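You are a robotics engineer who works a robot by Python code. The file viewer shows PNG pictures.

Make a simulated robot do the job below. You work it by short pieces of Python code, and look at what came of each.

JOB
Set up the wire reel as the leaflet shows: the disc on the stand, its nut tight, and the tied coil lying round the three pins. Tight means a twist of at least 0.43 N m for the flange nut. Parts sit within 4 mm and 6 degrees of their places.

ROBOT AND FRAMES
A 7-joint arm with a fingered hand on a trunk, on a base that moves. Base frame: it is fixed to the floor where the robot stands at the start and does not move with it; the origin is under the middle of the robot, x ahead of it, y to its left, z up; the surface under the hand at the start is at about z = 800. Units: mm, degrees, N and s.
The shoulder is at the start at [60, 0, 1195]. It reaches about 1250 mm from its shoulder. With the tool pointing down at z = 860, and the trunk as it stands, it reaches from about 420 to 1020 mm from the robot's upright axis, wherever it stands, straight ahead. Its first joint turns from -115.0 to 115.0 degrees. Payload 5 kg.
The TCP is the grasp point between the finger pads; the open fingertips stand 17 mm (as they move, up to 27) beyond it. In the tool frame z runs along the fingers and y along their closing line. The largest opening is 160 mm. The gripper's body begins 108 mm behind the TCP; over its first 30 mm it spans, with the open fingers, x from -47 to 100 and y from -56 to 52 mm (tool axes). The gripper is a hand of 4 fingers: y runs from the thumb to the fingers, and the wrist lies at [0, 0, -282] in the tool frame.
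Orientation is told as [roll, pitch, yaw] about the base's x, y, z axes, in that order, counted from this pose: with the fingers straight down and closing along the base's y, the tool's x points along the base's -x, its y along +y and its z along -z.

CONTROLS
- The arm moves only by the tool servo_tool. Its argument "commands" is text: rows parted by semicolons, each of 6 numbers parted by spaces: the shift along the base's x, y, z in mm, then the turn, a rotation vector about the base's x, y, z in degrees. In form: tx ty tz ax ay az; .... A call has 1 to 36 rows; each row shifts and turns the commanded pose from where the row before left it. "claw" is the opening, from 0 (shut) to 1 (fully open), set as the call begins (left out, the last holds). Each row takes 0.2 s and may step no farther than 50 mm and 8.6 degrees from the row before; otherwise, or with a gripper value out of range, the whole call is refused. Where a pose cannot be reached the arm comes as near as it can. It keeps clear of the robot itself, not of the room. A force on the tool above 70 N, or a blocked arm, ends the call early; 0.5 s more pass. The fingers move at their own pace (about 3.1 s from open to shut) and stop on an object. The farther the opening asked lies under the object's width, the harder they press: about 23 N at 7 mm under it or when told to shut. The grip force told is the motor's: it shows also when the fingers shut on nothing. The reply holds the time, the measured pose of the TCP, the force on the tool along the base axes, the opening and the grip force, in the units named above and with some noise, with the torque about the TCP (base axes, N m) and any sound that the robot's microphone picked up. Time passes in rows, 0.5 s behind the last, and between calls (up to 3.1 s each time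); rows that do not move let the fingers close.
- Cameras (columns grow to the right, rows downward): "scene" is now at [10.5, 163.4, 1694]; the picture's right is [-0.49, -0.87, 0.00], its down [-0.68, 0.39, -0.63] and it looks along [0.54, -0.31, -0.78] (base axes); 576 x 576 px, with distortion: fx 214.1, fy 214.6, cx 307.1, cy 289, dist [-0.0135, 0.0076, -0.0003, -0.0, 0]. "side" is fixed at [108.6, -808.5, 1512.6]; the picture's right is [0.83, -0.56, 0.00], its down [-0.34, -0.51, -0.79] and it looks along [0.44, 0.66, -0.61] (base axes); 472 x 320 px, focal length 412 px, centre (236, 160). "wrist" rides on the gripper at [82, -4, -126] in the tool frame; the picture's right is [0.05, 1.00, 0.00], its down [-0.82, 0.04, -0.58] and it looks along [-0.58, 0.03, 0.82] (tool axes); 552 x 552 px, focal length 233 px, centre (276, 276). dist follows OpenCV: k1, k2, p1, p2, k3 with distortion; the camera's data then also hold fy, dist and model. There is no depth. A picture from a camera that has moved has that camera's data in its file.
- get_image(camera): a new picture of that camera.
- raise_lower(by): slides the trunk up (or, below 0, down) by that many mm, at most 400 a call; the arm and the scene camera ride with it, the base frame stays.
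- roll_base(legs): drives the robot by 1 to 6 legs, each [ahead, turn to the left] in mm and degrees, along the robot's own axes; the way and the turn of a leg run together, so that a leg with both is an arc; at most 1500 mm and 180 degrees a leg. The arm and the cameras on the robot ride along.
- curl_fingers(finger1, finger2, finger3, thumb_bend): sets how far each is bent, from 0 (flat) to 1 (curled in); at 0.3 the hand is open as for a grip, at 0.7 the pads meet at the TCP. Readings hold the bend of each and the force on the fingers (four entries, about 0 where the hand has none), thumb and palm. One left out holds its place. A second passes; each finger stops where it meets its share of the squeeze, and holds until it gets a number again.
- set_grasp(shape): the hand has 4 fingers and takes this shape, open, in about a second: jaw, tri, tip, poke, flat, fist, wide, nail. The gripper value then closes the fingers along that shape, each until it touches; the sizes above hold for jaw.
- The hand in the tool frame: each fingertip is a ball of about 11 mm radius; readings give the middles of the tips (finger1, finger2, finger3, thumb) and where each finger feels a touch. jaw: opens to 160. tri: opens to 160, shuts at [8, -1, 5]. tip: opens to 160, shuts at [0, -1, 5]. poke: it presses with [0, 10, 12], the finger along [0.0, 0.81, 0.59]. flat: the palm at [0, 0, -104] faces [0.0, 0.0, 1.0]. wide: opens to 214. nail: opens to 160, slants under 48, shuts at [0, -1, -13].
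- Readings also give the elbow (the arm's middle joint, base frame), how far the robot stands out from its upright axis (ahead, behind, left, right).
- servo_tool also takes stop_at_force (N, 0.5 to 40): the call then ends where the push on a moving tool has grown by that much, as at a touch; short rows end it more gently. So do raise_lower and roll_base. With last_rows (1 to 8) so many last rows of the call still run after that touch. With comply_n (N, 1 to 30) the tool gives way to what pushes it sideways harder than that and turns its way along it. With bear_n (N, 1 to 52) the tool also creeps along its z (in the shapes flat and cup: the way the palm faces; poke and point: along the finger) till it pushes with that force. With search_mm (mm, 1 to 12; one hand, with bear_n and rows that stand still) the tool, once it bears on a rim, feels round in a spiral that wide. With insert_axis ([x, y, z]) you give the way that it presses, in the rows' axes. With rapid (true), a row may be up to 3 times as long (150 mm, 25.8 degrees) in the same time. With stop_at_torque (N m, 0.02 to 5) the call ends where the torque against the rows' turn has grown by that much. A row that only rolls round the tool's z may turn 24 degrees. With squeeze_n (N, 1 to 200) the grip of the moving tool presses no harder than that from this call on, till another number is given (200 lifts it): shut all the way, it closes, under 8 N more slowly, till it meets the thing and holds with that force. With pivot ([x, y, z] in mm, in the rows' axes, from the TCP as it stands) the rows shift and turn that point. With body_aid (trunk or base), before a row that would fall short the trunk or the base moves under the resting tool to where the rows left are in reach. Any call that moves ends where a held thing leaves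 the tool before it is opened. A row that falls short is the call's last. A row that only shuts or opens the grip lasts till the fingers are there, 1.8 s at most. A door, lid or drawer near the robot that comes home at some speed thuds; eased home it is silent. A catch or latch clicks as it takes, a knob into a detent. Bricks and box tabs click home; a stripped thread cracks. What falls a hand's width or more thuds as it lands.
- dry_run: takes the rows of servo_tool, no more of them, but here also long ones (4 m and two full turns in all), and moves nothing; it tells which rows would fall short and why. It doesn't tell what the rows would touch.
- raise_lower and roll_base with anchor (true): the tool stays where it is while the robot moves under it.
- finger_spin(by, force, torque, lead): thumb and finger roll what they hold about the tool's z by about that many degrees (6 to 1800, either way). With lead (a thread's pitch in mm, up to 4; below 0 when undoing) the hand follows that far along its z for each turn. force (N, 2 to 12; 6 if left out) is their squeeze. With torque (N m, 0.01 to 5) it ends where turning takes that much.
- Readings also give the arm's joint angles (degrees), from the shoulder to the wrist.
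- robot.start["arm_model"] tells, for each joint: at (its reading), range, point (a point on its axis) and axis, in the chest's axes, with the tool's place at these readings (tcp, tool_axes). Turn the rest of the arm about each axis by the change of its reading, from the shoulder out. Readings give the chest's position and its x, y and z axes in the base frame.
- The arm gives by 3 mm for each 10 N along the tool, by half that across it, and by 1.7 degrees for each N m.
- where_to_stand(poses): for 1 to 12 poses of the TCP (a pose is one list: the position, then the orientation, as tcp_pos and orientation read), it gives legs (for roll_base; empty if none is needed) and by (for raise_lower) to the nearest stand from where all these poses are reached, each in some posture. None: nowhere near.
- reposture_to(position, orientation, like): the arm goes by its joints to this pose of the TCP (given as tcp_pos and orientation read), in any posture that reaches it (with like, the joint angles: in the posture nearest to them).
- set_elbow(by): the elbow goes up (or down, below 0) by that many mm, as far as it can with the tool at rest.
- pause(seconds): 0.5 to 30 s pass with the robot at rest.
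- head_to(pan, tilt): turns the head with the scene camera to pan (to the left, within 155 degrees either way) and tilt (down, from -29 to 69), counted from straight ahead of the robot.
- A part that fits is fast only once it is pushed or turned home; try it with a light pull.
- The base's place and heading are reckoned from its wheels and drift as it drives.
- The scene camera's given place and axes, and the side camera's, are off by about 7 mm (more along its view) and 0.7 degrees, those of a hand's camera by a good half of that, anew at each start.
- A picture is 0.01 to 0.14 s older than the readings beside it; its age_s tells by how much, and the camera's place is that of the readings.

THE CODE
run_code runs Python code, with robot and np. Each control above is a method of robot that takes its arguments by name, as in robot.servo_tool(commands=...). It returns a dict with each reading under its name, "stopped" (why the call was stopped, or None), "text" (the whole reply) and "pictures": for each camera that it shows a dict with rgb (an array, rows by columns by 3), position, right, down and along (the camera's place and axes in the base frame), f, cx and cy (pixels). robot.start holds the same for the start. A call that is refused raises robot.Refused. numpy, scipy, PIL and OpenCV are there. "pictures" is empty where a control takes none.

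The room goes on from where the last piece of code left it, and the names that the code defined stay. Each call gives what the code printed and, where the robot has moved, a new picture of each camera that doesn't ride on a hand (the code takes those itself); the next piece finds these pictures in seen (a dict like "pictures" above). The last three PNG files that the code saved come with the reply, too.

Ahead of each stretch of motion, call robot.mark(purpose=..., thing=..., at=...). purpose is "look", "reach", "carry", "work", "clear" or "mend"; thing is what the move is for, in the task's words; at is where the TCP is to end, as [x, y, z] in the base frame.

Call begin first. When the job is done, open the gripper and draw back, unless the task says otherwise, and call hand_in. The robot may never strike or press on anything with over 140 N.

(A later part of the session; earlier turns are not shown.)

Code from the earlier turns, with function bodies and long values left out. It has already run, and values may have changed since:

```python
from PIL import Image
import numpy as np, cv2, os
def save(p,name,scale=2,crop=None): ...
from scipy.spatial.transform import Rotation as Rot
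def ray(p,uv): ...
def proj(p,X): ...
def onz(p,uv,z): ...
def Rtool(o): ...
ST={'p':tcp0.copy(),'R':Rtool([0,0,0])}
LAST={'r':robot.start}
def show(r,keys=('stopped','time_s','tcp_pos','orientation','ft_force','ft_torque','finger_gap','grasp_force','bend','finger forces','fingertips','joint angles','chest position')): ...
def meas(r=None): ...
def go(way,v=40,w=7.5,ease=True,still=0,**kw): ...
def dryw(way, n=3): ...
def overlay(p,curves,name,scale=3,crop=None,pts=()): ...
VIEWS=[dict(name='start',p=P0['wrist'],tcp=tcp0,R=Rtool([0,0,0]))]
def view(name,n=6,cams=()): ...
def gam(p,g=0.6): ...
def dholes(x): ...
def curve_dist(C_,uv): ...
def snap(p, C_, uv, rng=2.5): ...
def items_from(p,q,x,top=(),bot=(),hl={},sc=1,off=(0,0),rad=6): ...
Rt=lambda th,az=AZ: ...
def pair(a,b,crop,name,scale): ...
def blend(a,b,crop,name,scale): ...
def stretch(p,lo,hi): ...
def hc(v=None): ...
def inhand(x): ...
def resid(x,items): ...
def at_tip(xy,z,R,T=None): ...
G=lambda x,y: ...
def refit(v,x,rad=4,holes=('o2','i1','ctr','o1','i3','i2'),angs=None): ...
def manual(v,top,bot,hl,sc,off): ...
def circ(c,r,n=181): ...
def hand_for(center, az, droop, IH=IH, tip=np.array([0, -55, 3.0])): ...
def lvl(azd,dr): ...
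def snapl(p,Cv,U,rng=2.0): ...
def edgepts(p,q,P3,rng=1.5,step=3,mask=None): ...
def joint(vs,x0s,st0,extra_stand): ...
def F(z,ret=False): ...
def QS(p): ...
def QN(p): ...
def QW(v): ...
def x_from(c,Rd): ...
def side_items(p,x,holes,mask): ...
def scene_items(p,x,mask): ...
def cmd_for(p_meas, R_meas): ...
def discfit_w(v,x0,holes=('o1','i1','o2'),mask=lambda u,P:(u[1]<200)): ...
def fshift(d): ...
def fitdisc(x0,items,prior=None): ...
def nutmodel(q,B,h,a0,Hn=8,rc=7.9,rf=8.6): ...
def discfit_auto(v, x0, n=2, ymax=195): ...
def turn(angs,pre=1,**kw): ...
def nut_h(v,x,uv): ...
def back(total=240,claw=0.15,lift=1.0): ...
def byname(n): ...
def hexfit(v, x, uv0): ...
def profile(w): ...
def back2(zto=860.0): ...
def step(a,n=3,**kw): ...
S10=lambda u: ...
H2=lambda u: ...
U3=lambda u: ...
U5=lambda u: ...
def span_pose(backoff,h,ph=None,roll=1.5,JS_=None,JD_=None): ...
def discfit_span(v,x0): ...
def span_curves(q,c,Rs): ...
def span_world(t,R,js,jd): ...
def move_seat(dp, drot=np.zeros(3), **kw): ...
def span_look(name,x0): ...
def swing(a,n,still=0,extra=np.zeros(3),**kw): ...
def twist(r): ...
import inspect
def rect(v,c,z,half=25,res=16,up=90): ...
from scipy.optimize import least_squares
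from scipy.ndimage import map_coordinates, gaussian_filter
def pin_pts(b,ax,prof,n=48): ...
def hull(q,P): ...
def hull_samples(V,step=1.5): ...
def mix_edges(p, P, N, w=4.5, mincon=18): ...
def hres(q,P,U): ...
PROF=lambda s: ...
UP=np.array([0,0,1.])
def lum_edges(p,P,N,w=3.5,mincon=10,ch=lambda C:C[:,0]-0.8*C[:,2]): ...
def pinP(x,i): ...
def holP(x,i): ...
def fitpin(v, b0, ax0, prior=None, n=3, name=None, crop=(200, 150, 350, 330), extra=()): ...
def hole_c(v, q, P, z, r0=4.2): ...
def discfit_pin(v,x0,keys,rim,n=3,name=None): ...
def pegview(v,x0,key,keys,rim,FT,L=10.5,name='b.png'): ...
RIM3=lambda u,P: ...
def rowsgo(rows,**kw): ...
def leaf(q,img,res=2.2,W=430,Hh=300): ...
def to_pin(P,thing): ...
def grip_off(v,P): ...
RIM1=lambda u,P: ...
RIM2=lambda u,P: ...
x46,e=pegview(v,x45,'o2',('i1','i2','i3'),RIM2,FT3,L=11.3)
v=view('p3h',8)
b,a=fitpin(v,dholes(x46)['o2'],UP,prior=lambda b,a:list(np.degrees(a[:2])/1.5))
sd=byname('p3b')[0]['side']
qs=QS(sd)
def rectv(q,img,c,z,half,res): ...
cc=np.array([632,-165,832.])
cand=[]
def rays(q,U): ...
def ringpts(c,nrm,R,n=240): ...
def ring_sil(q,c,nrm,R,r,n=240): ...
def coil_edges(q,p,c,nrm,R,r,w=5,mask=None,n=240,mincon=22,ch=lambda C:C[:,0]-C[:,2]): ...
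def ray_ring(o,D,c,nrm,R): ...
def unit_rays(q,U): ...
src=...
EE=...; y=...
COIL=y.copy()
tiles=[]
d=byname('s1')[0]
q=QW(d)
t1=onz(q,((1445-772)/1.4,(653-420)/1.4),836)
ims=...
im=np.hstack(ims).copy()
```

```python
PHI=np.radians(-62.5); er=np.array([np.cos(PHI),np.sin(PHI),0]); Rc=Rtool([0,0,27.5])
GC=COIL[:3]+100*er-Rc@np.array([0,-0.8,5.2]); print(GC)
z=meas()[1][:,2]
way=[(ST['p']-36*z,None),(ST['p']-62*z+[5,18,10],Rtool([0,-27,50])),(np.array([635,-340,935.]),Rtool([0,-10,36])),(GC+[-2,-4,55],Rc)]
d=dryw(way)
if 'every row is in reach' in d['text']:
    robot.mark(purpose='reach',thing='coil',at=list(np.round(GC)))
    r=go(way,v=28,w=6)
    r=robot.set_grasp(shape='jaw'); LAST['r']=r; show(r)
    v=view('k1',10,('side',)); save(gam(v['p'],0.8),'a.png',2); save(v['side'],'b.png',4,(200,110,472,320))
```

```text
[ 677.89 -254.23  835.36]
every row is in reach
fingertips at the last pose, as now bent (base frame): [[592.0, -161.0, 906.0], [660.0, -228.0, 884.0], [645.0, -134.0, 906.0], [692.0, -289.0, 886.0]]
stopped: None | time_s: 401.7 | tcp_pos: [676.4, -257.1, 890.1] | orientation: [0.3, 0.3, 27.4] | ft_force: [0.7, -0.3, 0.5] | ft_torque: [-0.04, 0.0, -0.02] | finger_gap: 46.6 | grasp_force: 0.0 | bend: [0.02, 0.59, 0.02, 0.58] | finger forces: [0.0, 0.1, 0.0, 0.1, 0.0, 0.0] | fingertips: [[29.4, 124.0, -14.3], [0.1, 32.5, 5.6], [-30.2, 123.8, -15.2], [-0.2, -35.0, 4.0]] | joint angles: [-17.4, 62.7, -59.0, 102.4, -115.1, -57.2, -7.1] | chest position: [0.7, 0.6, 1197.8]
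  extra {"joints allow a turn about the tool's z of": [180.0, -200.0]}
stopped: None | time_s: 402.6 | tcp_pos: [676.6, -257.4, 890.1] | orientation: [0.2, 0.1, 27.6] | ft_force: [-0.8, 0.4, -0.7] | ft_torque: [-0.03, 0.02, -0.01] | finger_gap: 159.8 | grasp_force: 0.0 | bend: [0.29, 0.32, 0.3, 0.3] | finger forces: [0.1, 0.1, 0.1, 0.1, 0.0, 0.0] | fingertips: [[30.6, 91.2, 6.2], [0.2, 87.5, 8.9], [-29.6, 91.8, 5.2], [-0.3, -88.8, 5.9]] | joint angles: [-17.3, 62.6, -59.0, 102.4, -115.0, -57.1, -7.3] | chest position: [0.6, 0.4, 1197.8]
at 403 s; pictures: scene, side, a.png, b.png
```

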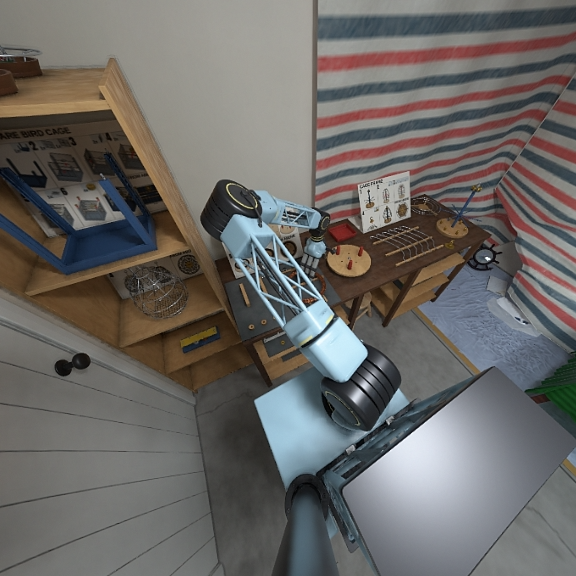

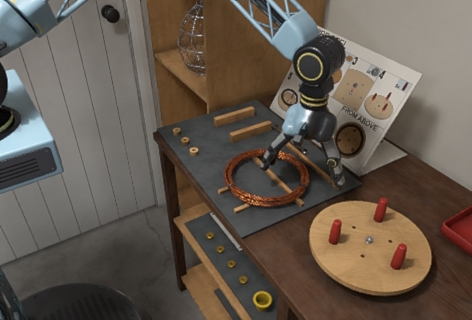

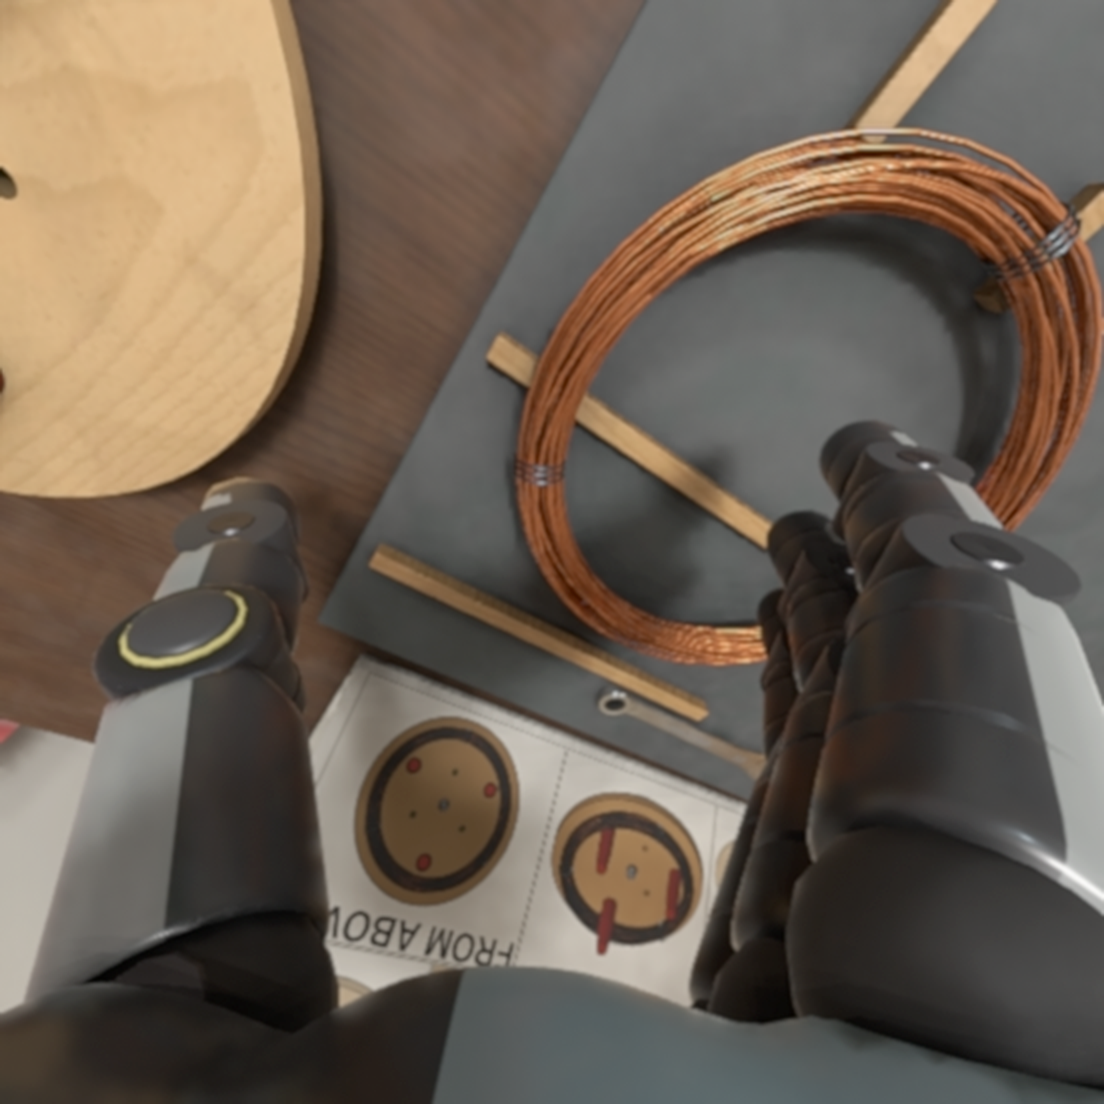

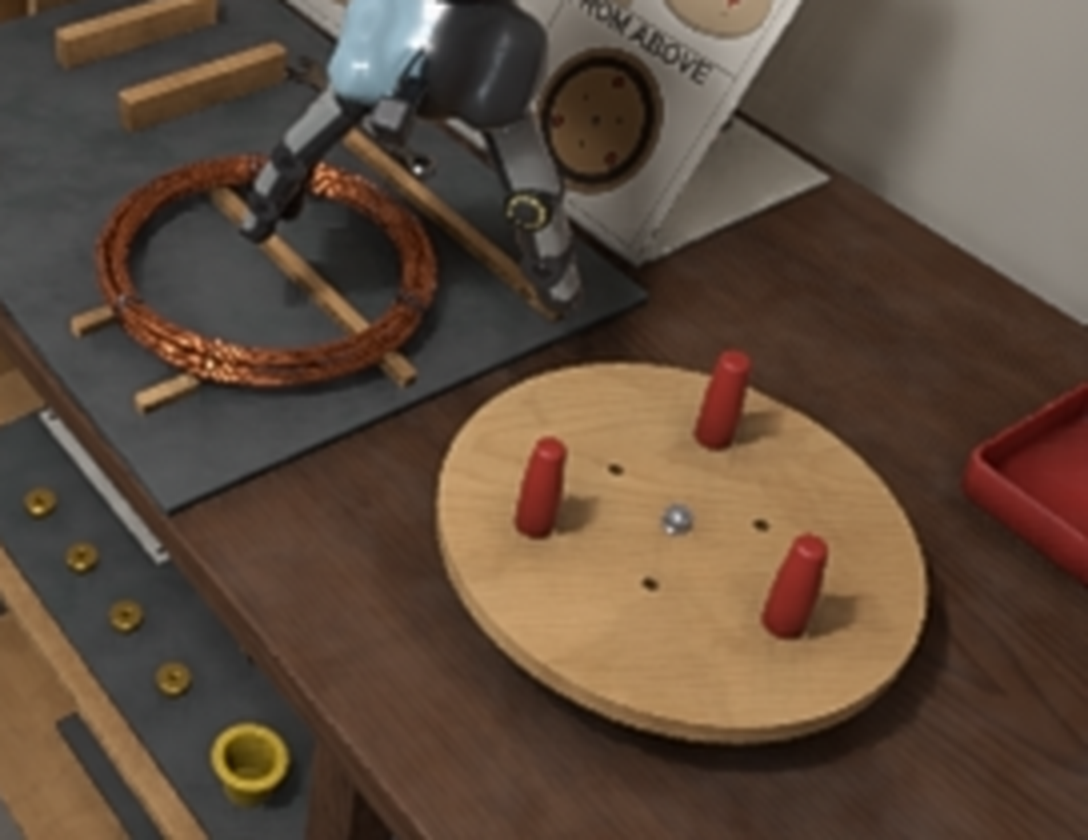

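```python
def fitcoil(v,c0,n0,mask,tilt_sd=0.5,R=100.06,r=9.85,name=None,extra_src=(),it_n=3,zprior=None,ch=lambda C:C[:,0]-C[:,2],edgef=None):
    q=QW(v); n0=n0/np.linalg.norm(n0); y=np.r_[c0,0,0]
    un=lambda y:(y[:3],Rot.from_rotvec(np.radians([y[3],y[4],0])).apply(n0))
    S=[(q,v['p'],mask,1.0)]+list(extra_src)
    for it in range(it_n):
        EE=[(q_,(edgef or coil_edges)(q_,p_,*un(y),R,r,w=7 if it==0 else 5,mask=m_),w_) for q_,p_,m_,w_ in S]
        DD=[(q_['position'],unit_rays(q_,E),w_) for q_,E,w_ in EE if len(E)]
        f=lambda y:np.r_[np.concatenate([w_*(ray_ring(o_,D,*un(y),R)-r) for o_,D,w_ in DD])/3,y[3:]/tilt_sd,([(y[2]-zprior[0])/zprior[1]] if zprior else [])]
        o=least_squares(lambda d:f(y+d-1),np.ones(5),loss='soft_l1',f_scale=0.4,diff_step=2e-2); y=y+o.x-1
    c,nr=un(y); print('coil',c,'normal',nr,'tilt',round(np.degrees(np.arccos(nr[2])),2),'rms',round(3*np.sqrt(np.mean(o.fun**2)),2),'sd',np.sqrt(np.diag(np.linalg.inv(o.jac.T@o.jac))),[len(e[1]) for e in EE])
    if name: drawcoil(q,v['p'],c,nr,name,pts=EE[0][1][::4])
    return c,nr
def drawcoil(q,p,c,nr,name,scale=2.5,crop=(100,0,552,380),pts=(),R=100.06,r=9.85,extra=()):
    P,s,ok=ring_sil(q,c,nr,R,r); cur=list(extra)
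    for sg in(1,-1):
        U=proj(q,P+sg*r*s); idx=np.where(ok)[0]
        for part in np.split(idx,np.where(np.diff(idx)>1)[0]+1):
            if len(part)>1: cur.append(np.clip(U[part],-2000,2000))
    overlay(gam(p,0.8),cur,name,scale,crop,pts=pts)
v=VIEWS[-1]
c1,n1=fitcoil(v,COIL[:3],UP,lambda u:u[1]<235 or u[0]<372,name='a.png')
save(gam(v['p'],0.6),'b.png',7,(170,350,360,485))
q=QW(v); t1=onz(q,(540/2,475/2),838); print('tie',t1,np.degrees(np.arctan2(t1[1]-c1[1],t1[0]-c1[0]))); print(ST['p']-v['tcp'])
```

```text
coil [ 632.07 -167.79  833.33] normal [0. 0. 1.] tilt 0.05 rms 0.42 sd [0.37 0.3  0.53 0.4  0.35] [316]
tie [ 678.63 -256.17  838.  ] -62.216646464885386
[-0.71 -0.83  0.26]
at 403 s; pictures: a.png, b.png
```

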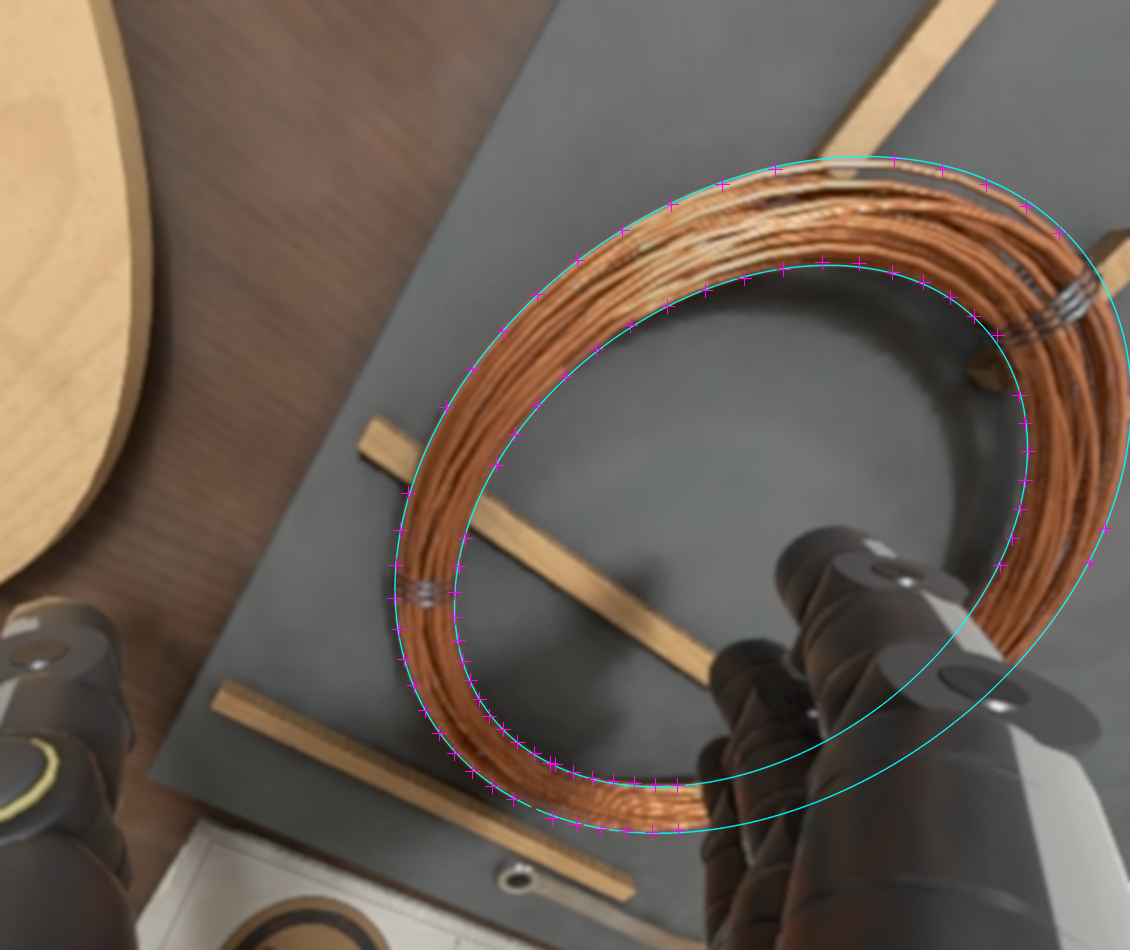

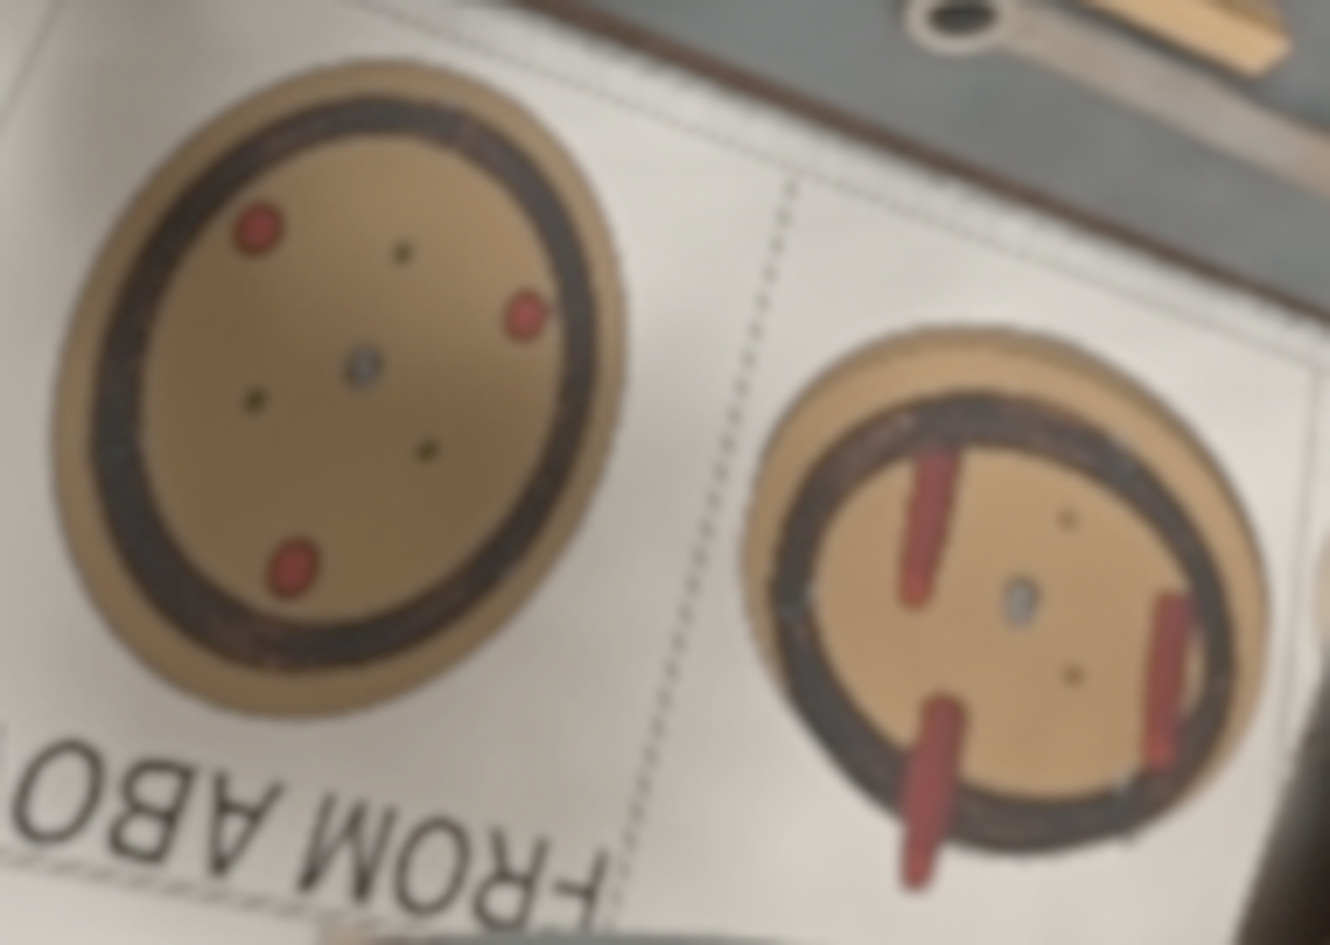

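```python
GC=np.array([677.9,-255.3,837.0]); pc,Rcc=cmd_for(GC,Rc); dlt=pc-ST['p']
prof=np.array([0.3,0.6,0.8,0.9,0.9,0.9,0.9,0.9,1.0,1.1,1.2,1.1,0.8,0.4]); prof/=prof.sum()
robot.mark(purpose='reach',thing='coil',at=list(np.round(GC)))
r=rowsgo([dlt*k for k in prof],claw=0.27,stop_at_force=6)
v=view('k2',10,('side',)); save(gam(v['p'],0.8),'b.png',2)
c2,n2=fitcoil(v,c1,UP,lambda u:u[1]<205 or (u[0]>400 and u[1]<300),name='a.png'); print(v['R'].T@(c2-v['tcp']))
```

```text
stopped: None | time_s: 405.9 | tcp_pos: [677.0, -255.5, 838.1] | orientation: [0.2, 0.1, 27.6] | ft_force: [1.0, -0.4, 1.7] | ft_torque: [0.04, -0.03, -0.02] | finger_gap: 42.7 | grasp_force: 0.0 | bend: [0.59, 0.6, 0.59, 0.59] | finger forces: [0.0, 1.4, 0.1, 0.0, 0.1, 0.0] | fingertips: [[30.1, 31.7, 5.8], [0.0, 31.0, 6.3], [-30.8, 31.6, 7.4], [-0.3, -34.8, 4.3]] | joint angles: [-15.8, 66.0, -55.5, 101.8, -111.4, -54.2, -8.9] | chest position: [0.5, 0.5, 1197.8]
  extra {'touch': [None, [6.1, 30.9, 18.7], None, None], "joints allow a turn about the tool's z of": [180.0, -200.0]}
coil [ 632.15 -168.78  832.29] normal [ 0. -0.  1.] tilt 0.05 rms 0.19 sd [0.98 0.88 1.73 0.47 0.5 ] [102]
[-0.45 97.61  6.15]
at 406 s; pictures: scene, side, b.png, a.png
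```

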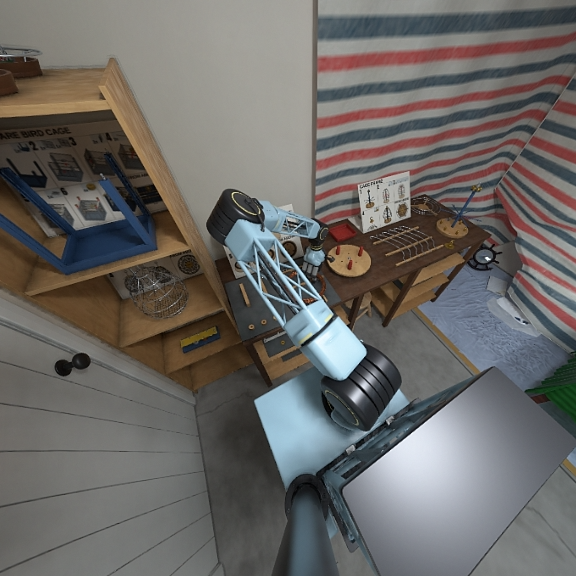

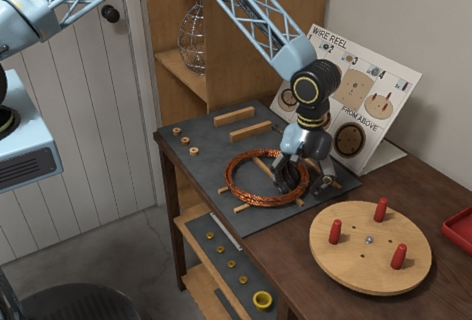

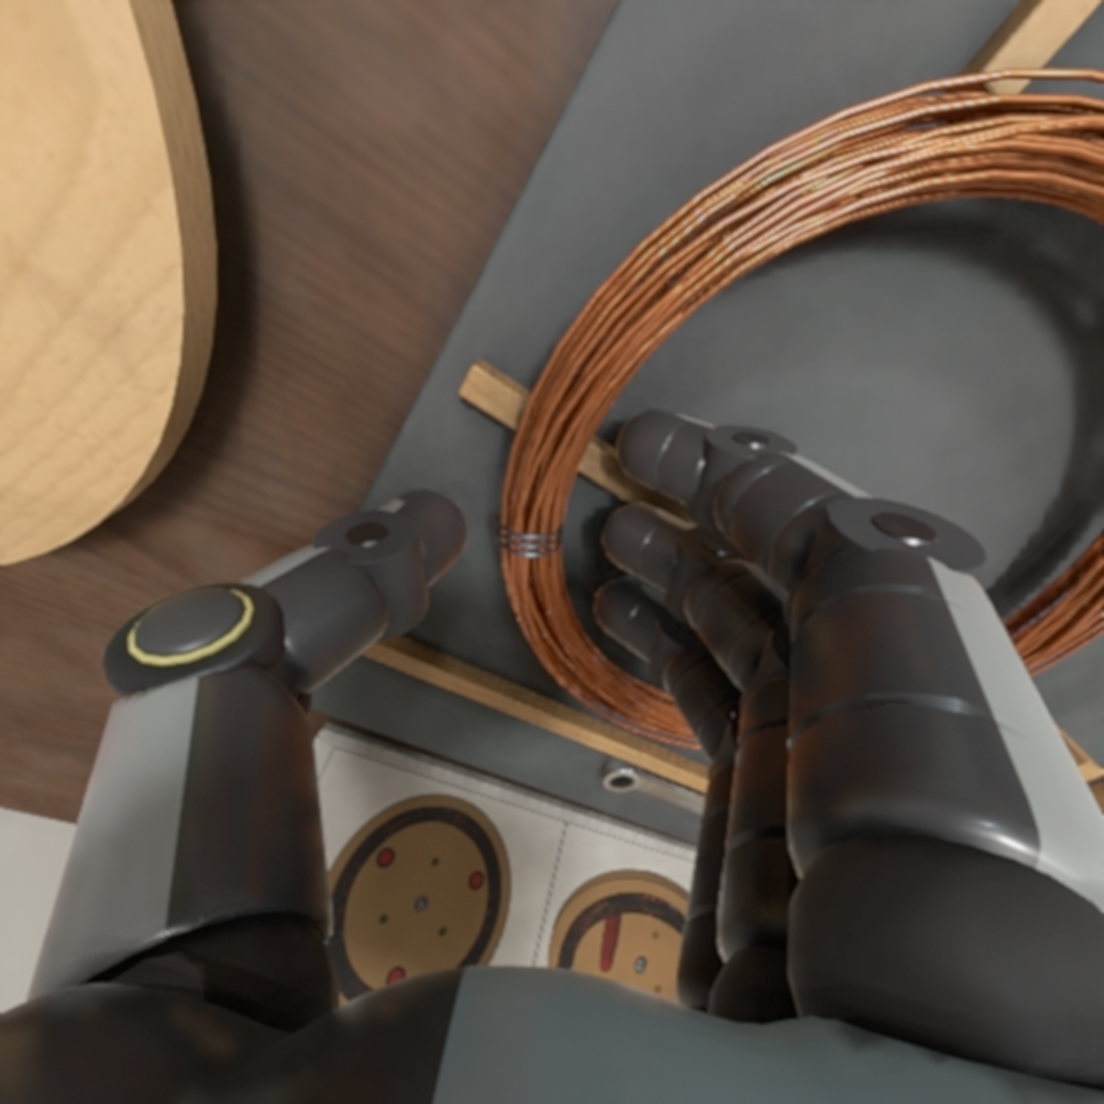

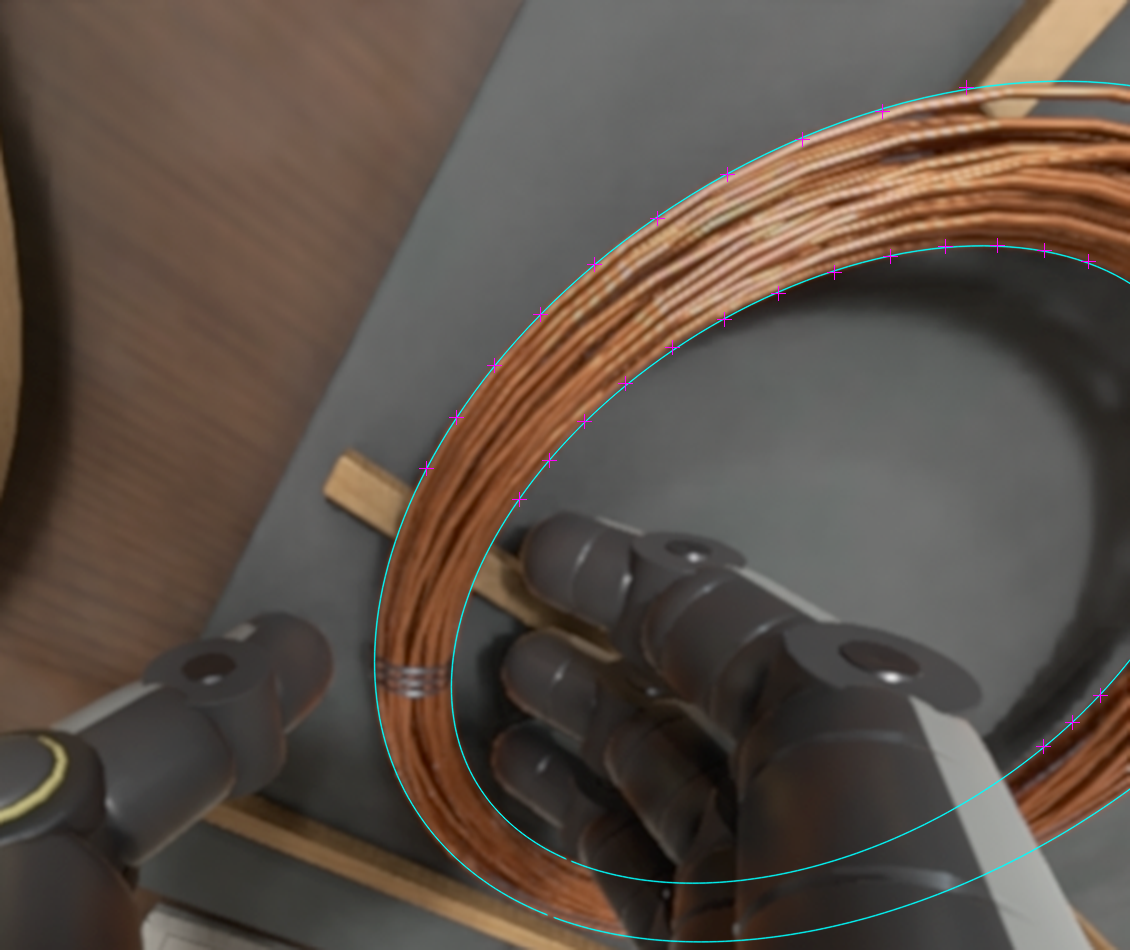

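```python
r=rowsgo([[0.4,-0.8,0],[0.4,-0.7,-0.3],[0,0,-0.4]]+[[0,0,0]]*6,claw=0.0,squeeze_n=200)
v=view('k3',10); save(gam(v['p'],0.8),'b.png',2)
c3,n3=fitcoil(v,c2,UP,lambda u:u[1]<195 or (u[0]>400 and u[1]<300),tilt_sd=1,name='a.png'); print(v['R'].T@(c3-v['tcp']))
```

```text
stopped: None | time_s: 408.6 | tcp_pos: [677.8, -256.5, 836.5] | orientation: [0.2, 0.1, 27.6] | ft_force: [-1.2, -0.6, 0.1] | ft_torque: [0.04, 0.03, 0.03] | finger_gap: 23.5 | grasp_force: 22.8 | bend: [0.64, 0.67, 0.64, 0.64] | finger forces: [5.5, 6.9, 6.8, 0.0, 19.2, 0.0] | fingertips: [[30.1, 23.6, 6.2], [0.4, 17.1, 6.2], [-29.9, 23.3, 6.2], [0.0, -22.8, 2.7]] | joint angles: [-15.6, 66.2, -55.4, 101.5, -111.4, -54.2, -8.9] | chest position: [0.6, 0.4, 1197.8]
  extra {'mean force': [-0.81, -0.21, 0.05], 'touch': [[33.7, 16.0, 6.0], [0.2, 9.5, 5.9], [-32.8, 15.1, 5.4], [0.4, -14.3, 4.7]], "joints allow a turn about the tool's z of": [180.0, -200.0]}
coil [ 632.75 -169.35  832.02] normal [ 0. -0.  1.] tilt 0.09 rms 0.19 sd [1.07 1.03 2.16 0.75 0.98] [96]
[-0.46 98.09  4.82]
at 409 s; pictures: scene, side, b.png, a.png
```

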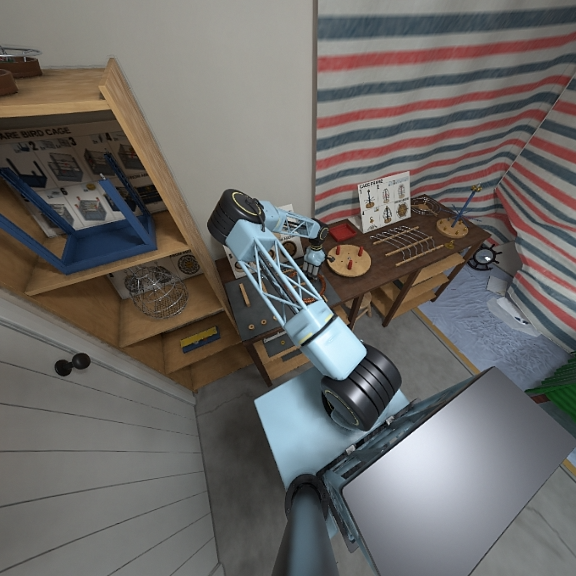

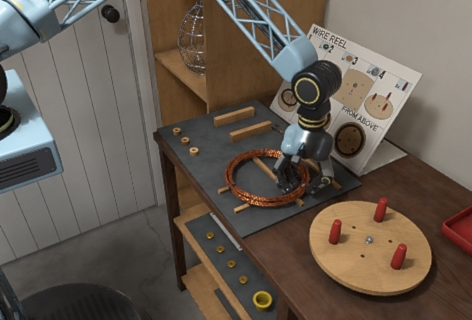

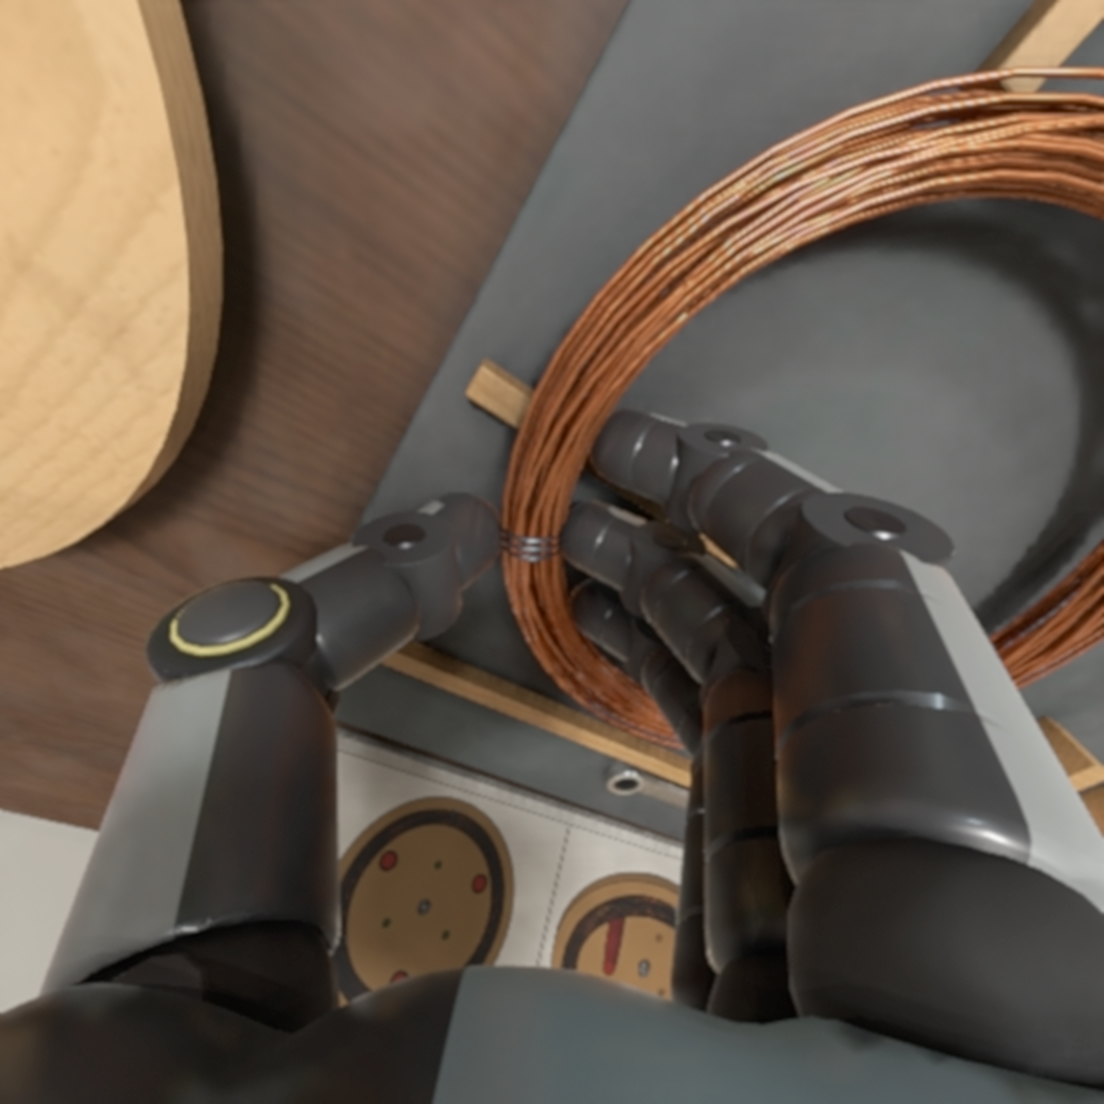

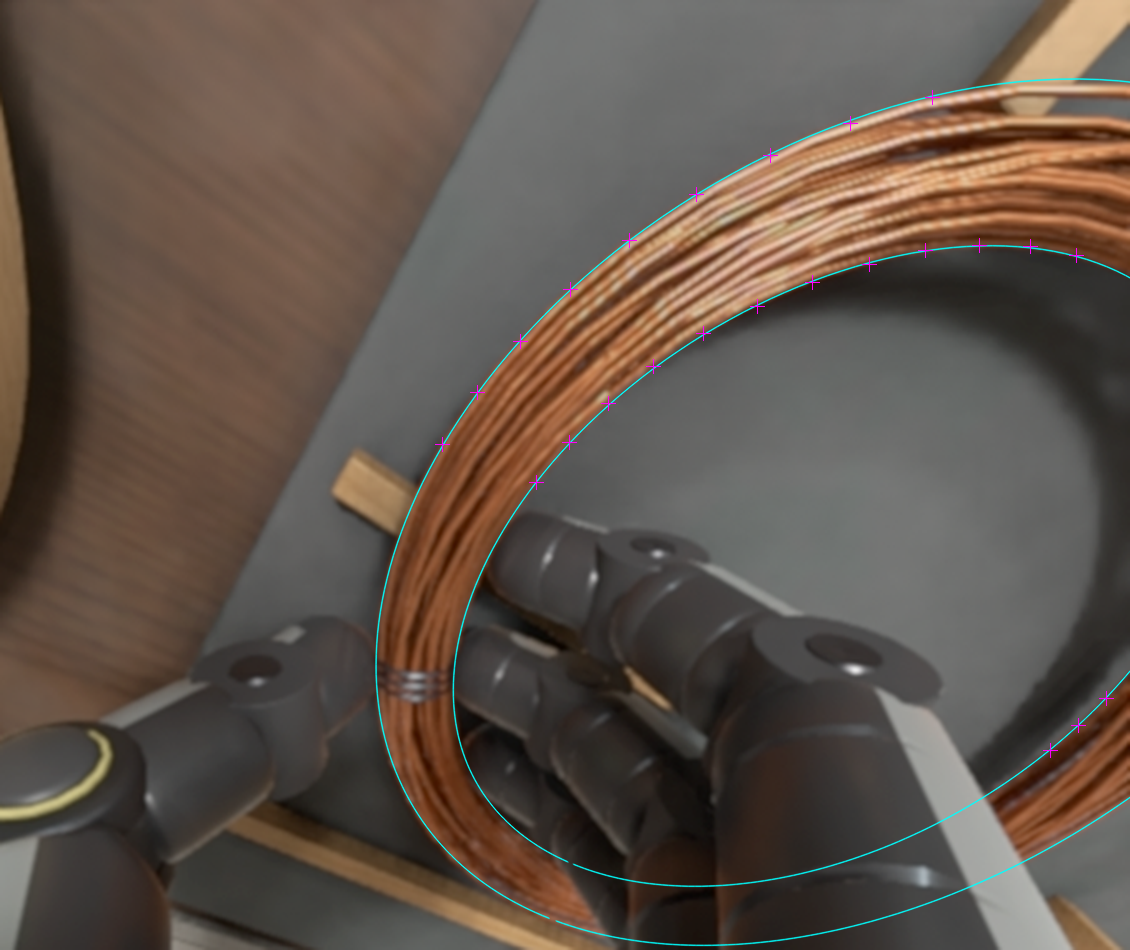

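```python
robot.mark(purpose='carry',thing='coil',at=[754,-533,925])
r=rowsgo([[0,0,2],[0,0,3]]+[[0,0,4]]*3+[[0,0,3],[0,0,2]]+[[0,0,0]]*2)
v=view('k4',10,('side',)); save(gam(v['p'],0.8),'b.png',2); save(v['side'],'c.png',5,(200,110,380,240))
```

```text
stopped: None | time_s: 410.5 | tcp_pos: [677.5, -254.4, 858.7] | orientation: [0.2, 0.1, 27.7] | ft_force: [-0.6, -0.1, -3.2] | ft_torque: [-0.22, -0.07, 0.02] | finger_gap: 22.7 | grasp_force: 22.3 | bend: [0.63, 0.66, 0.64, 0.64] | finger forces: [6.8, 7.1, 7.9, 0.0, 21.5, 0.0] | fingertips: [[29.8, 24.6, 6.0], [-0.6, 17.7, 6.7], [-30.2, 22.6, 6.6], [-0.6, -22.8, 3.5]] | joint angles: [-16.3, 64.6, -56.8, 101.9, -112.9, -55.3, -8.2] | chest position: [0.7, 0.5, 1197.8]
  extra {'mean force': [-0.64, 0.66, -3.7], 'touch': [[32.7, 17.5, 7.3], [-0.1, 9.4, 5.6], [-33.3, 15.3, 6.9], [-0.5, -13.2, 3.7]], "joints allow a turn about the tool's z of": [180.0, -200.0]}
at 411 s; pictures: scene, side, b.png, c.png
```

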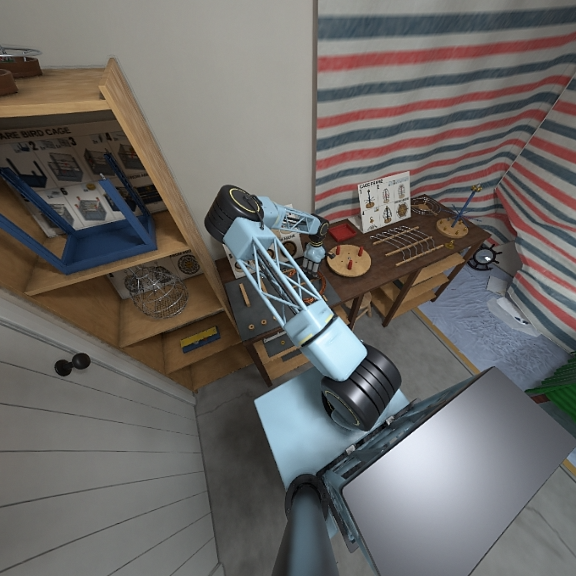

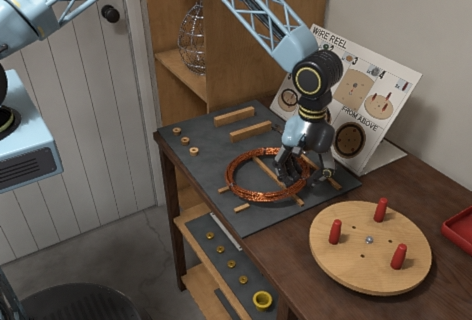

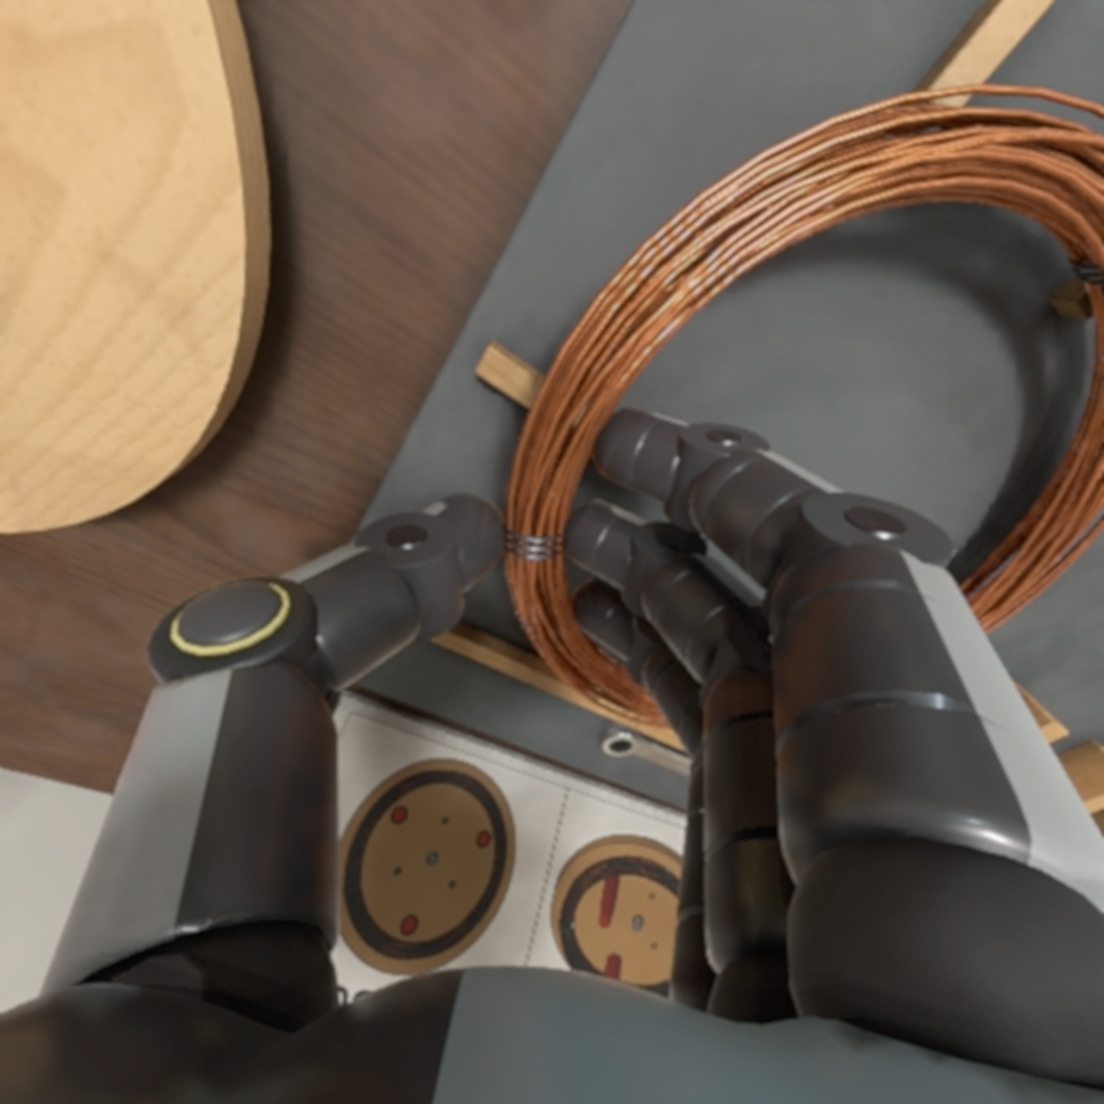

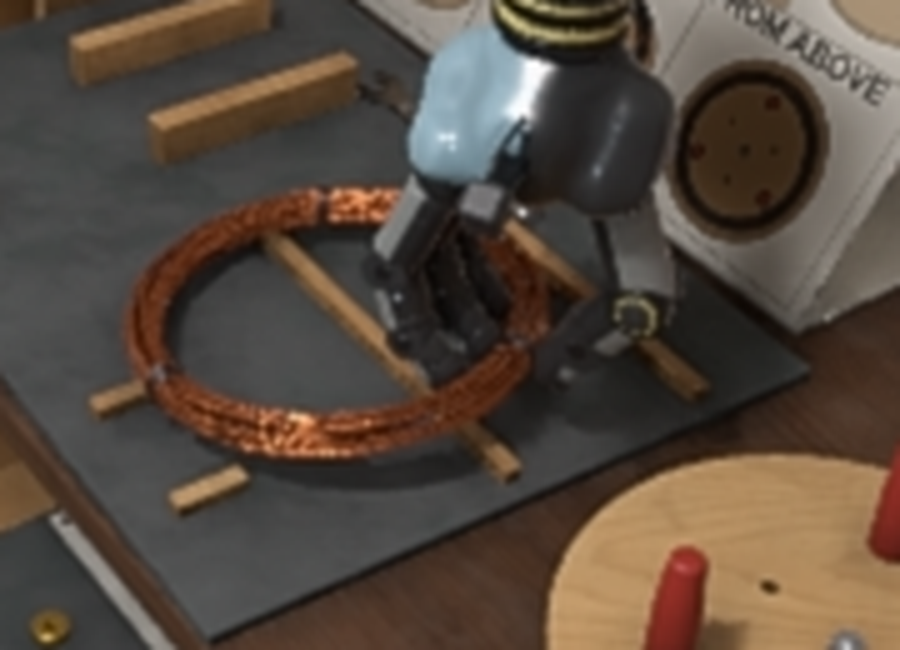

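```python
v=VIEWS[-1]; psi=27.6; er=np.array([np.cos(np.radians(psi-90)),np.sin(np.radians(psi-90)),0])
GS=np.array([0,-2,5.3]); gs=v['tcp']+v['R']@GS; th=np.radians(7.5)
c0=gs-100*(er*np.cos(th)+UP*np.sin(th)); n0=UP*np.cos(th)-er*np.sin(th)
c4,n4=fitcoil(v,c0,n0,lambda u:u[1]<195 or (u[0]>480 and u[1]<310),tilt_sd=3,name='a.png',extra_src=[(QS(v['side']),v['side'],lambda u:u[0]<272 or u[1]>196,0.4)])
print('theta',np.degrees(np.arcsin(-n4@er)),'grip section',c4+100*np.cross(np.cross(n4,er),n4)/np.linalg.norm(np.cross(n4,er)),gs)
def lid(th,far,psi,dl,GS=GS):
    e=np.array([np.cos(np.radians(psi-90)),np.sin(np.radians(psi-90)),0]); t=np.radians(th)
    R=Rtool([-(th-dl),0,psi]); return far+200*(e*np.cos(t)+UP*np.sin(t))-R@GS, R
TH0=7.8
piv=gs-168*(er*np.cos(np.radians(TH0))+UP*np.sin(np.radians(TH0))); print('pivot on sticks',piv)
def far_of(th):
    t=np.radians(min(th,20)); f=piv-32*(er*np.cos(t)+UP*np.sin(t))
    return f-er*12*np.radians(th-TH0)*0.6
off=ST['p']-v['tcp']
wayA=[lid(t,far_of(t),psi,TH0) for t in (14,20,28,36)]
wayB=[lid(t,far_of(t),psi,TH0) for t in (44,52,60,67,74)]
print(off,[np.round(w[0]) for w in wayA+wayB],far_of(74))
DC=np.array([670.4,-477.7,843.2]); PS2=56.5; e2=np.array([np.cos(np.radians(PS2-90)),np.sin(np.radians(PS2-90)),0])
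F2=DC-104*e2+[0,0,10]
wayC=[lid(74,far_of(74)+[0,0,25],psi,TH0),lid(74,np.array([575,-200,875.]),40,TH0),lid(74,F2+[-4,10,20],PS2,TH0),lid(74,F2,PS2,TH0)]
wayD=[lid(t,F2,PS2,TH0) for t in (60,45,30,15,7.8)]
for w in (wayA+wayB,wayA+wayB+wayC,wayA+wayB+wayC+wayD): d=dryw(w)
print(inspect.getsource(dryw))
```

```text
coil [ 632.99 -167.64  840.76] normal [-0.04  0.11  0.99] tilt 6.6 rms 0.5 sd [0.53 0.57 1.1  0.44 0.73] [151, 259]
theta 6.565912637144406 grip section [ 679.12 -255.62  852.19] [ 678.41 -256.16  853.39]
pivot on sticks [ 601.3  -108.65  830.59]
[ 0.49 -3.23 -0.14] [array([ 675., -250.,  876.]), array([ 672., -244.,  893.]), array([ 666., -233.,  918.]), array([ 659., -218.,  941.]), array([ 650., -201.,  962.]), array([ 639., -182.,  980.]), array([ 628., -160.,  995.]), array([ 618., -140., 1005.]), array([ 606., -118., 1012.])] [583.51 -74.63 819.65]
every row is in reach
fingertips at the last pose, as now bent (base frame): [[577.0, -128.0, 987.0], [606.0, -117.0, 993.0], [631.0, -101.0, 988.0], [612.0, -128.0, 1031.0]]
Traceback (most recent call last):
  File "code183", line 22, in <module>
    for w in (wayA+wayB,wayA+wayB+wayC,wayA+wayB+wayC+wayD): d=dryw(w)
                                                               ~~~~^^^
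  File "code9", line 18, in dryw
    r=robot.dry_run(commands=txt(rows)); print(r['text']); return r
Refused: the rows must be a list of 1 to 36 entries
at 411 s; pictures: scene, side, a.png
```

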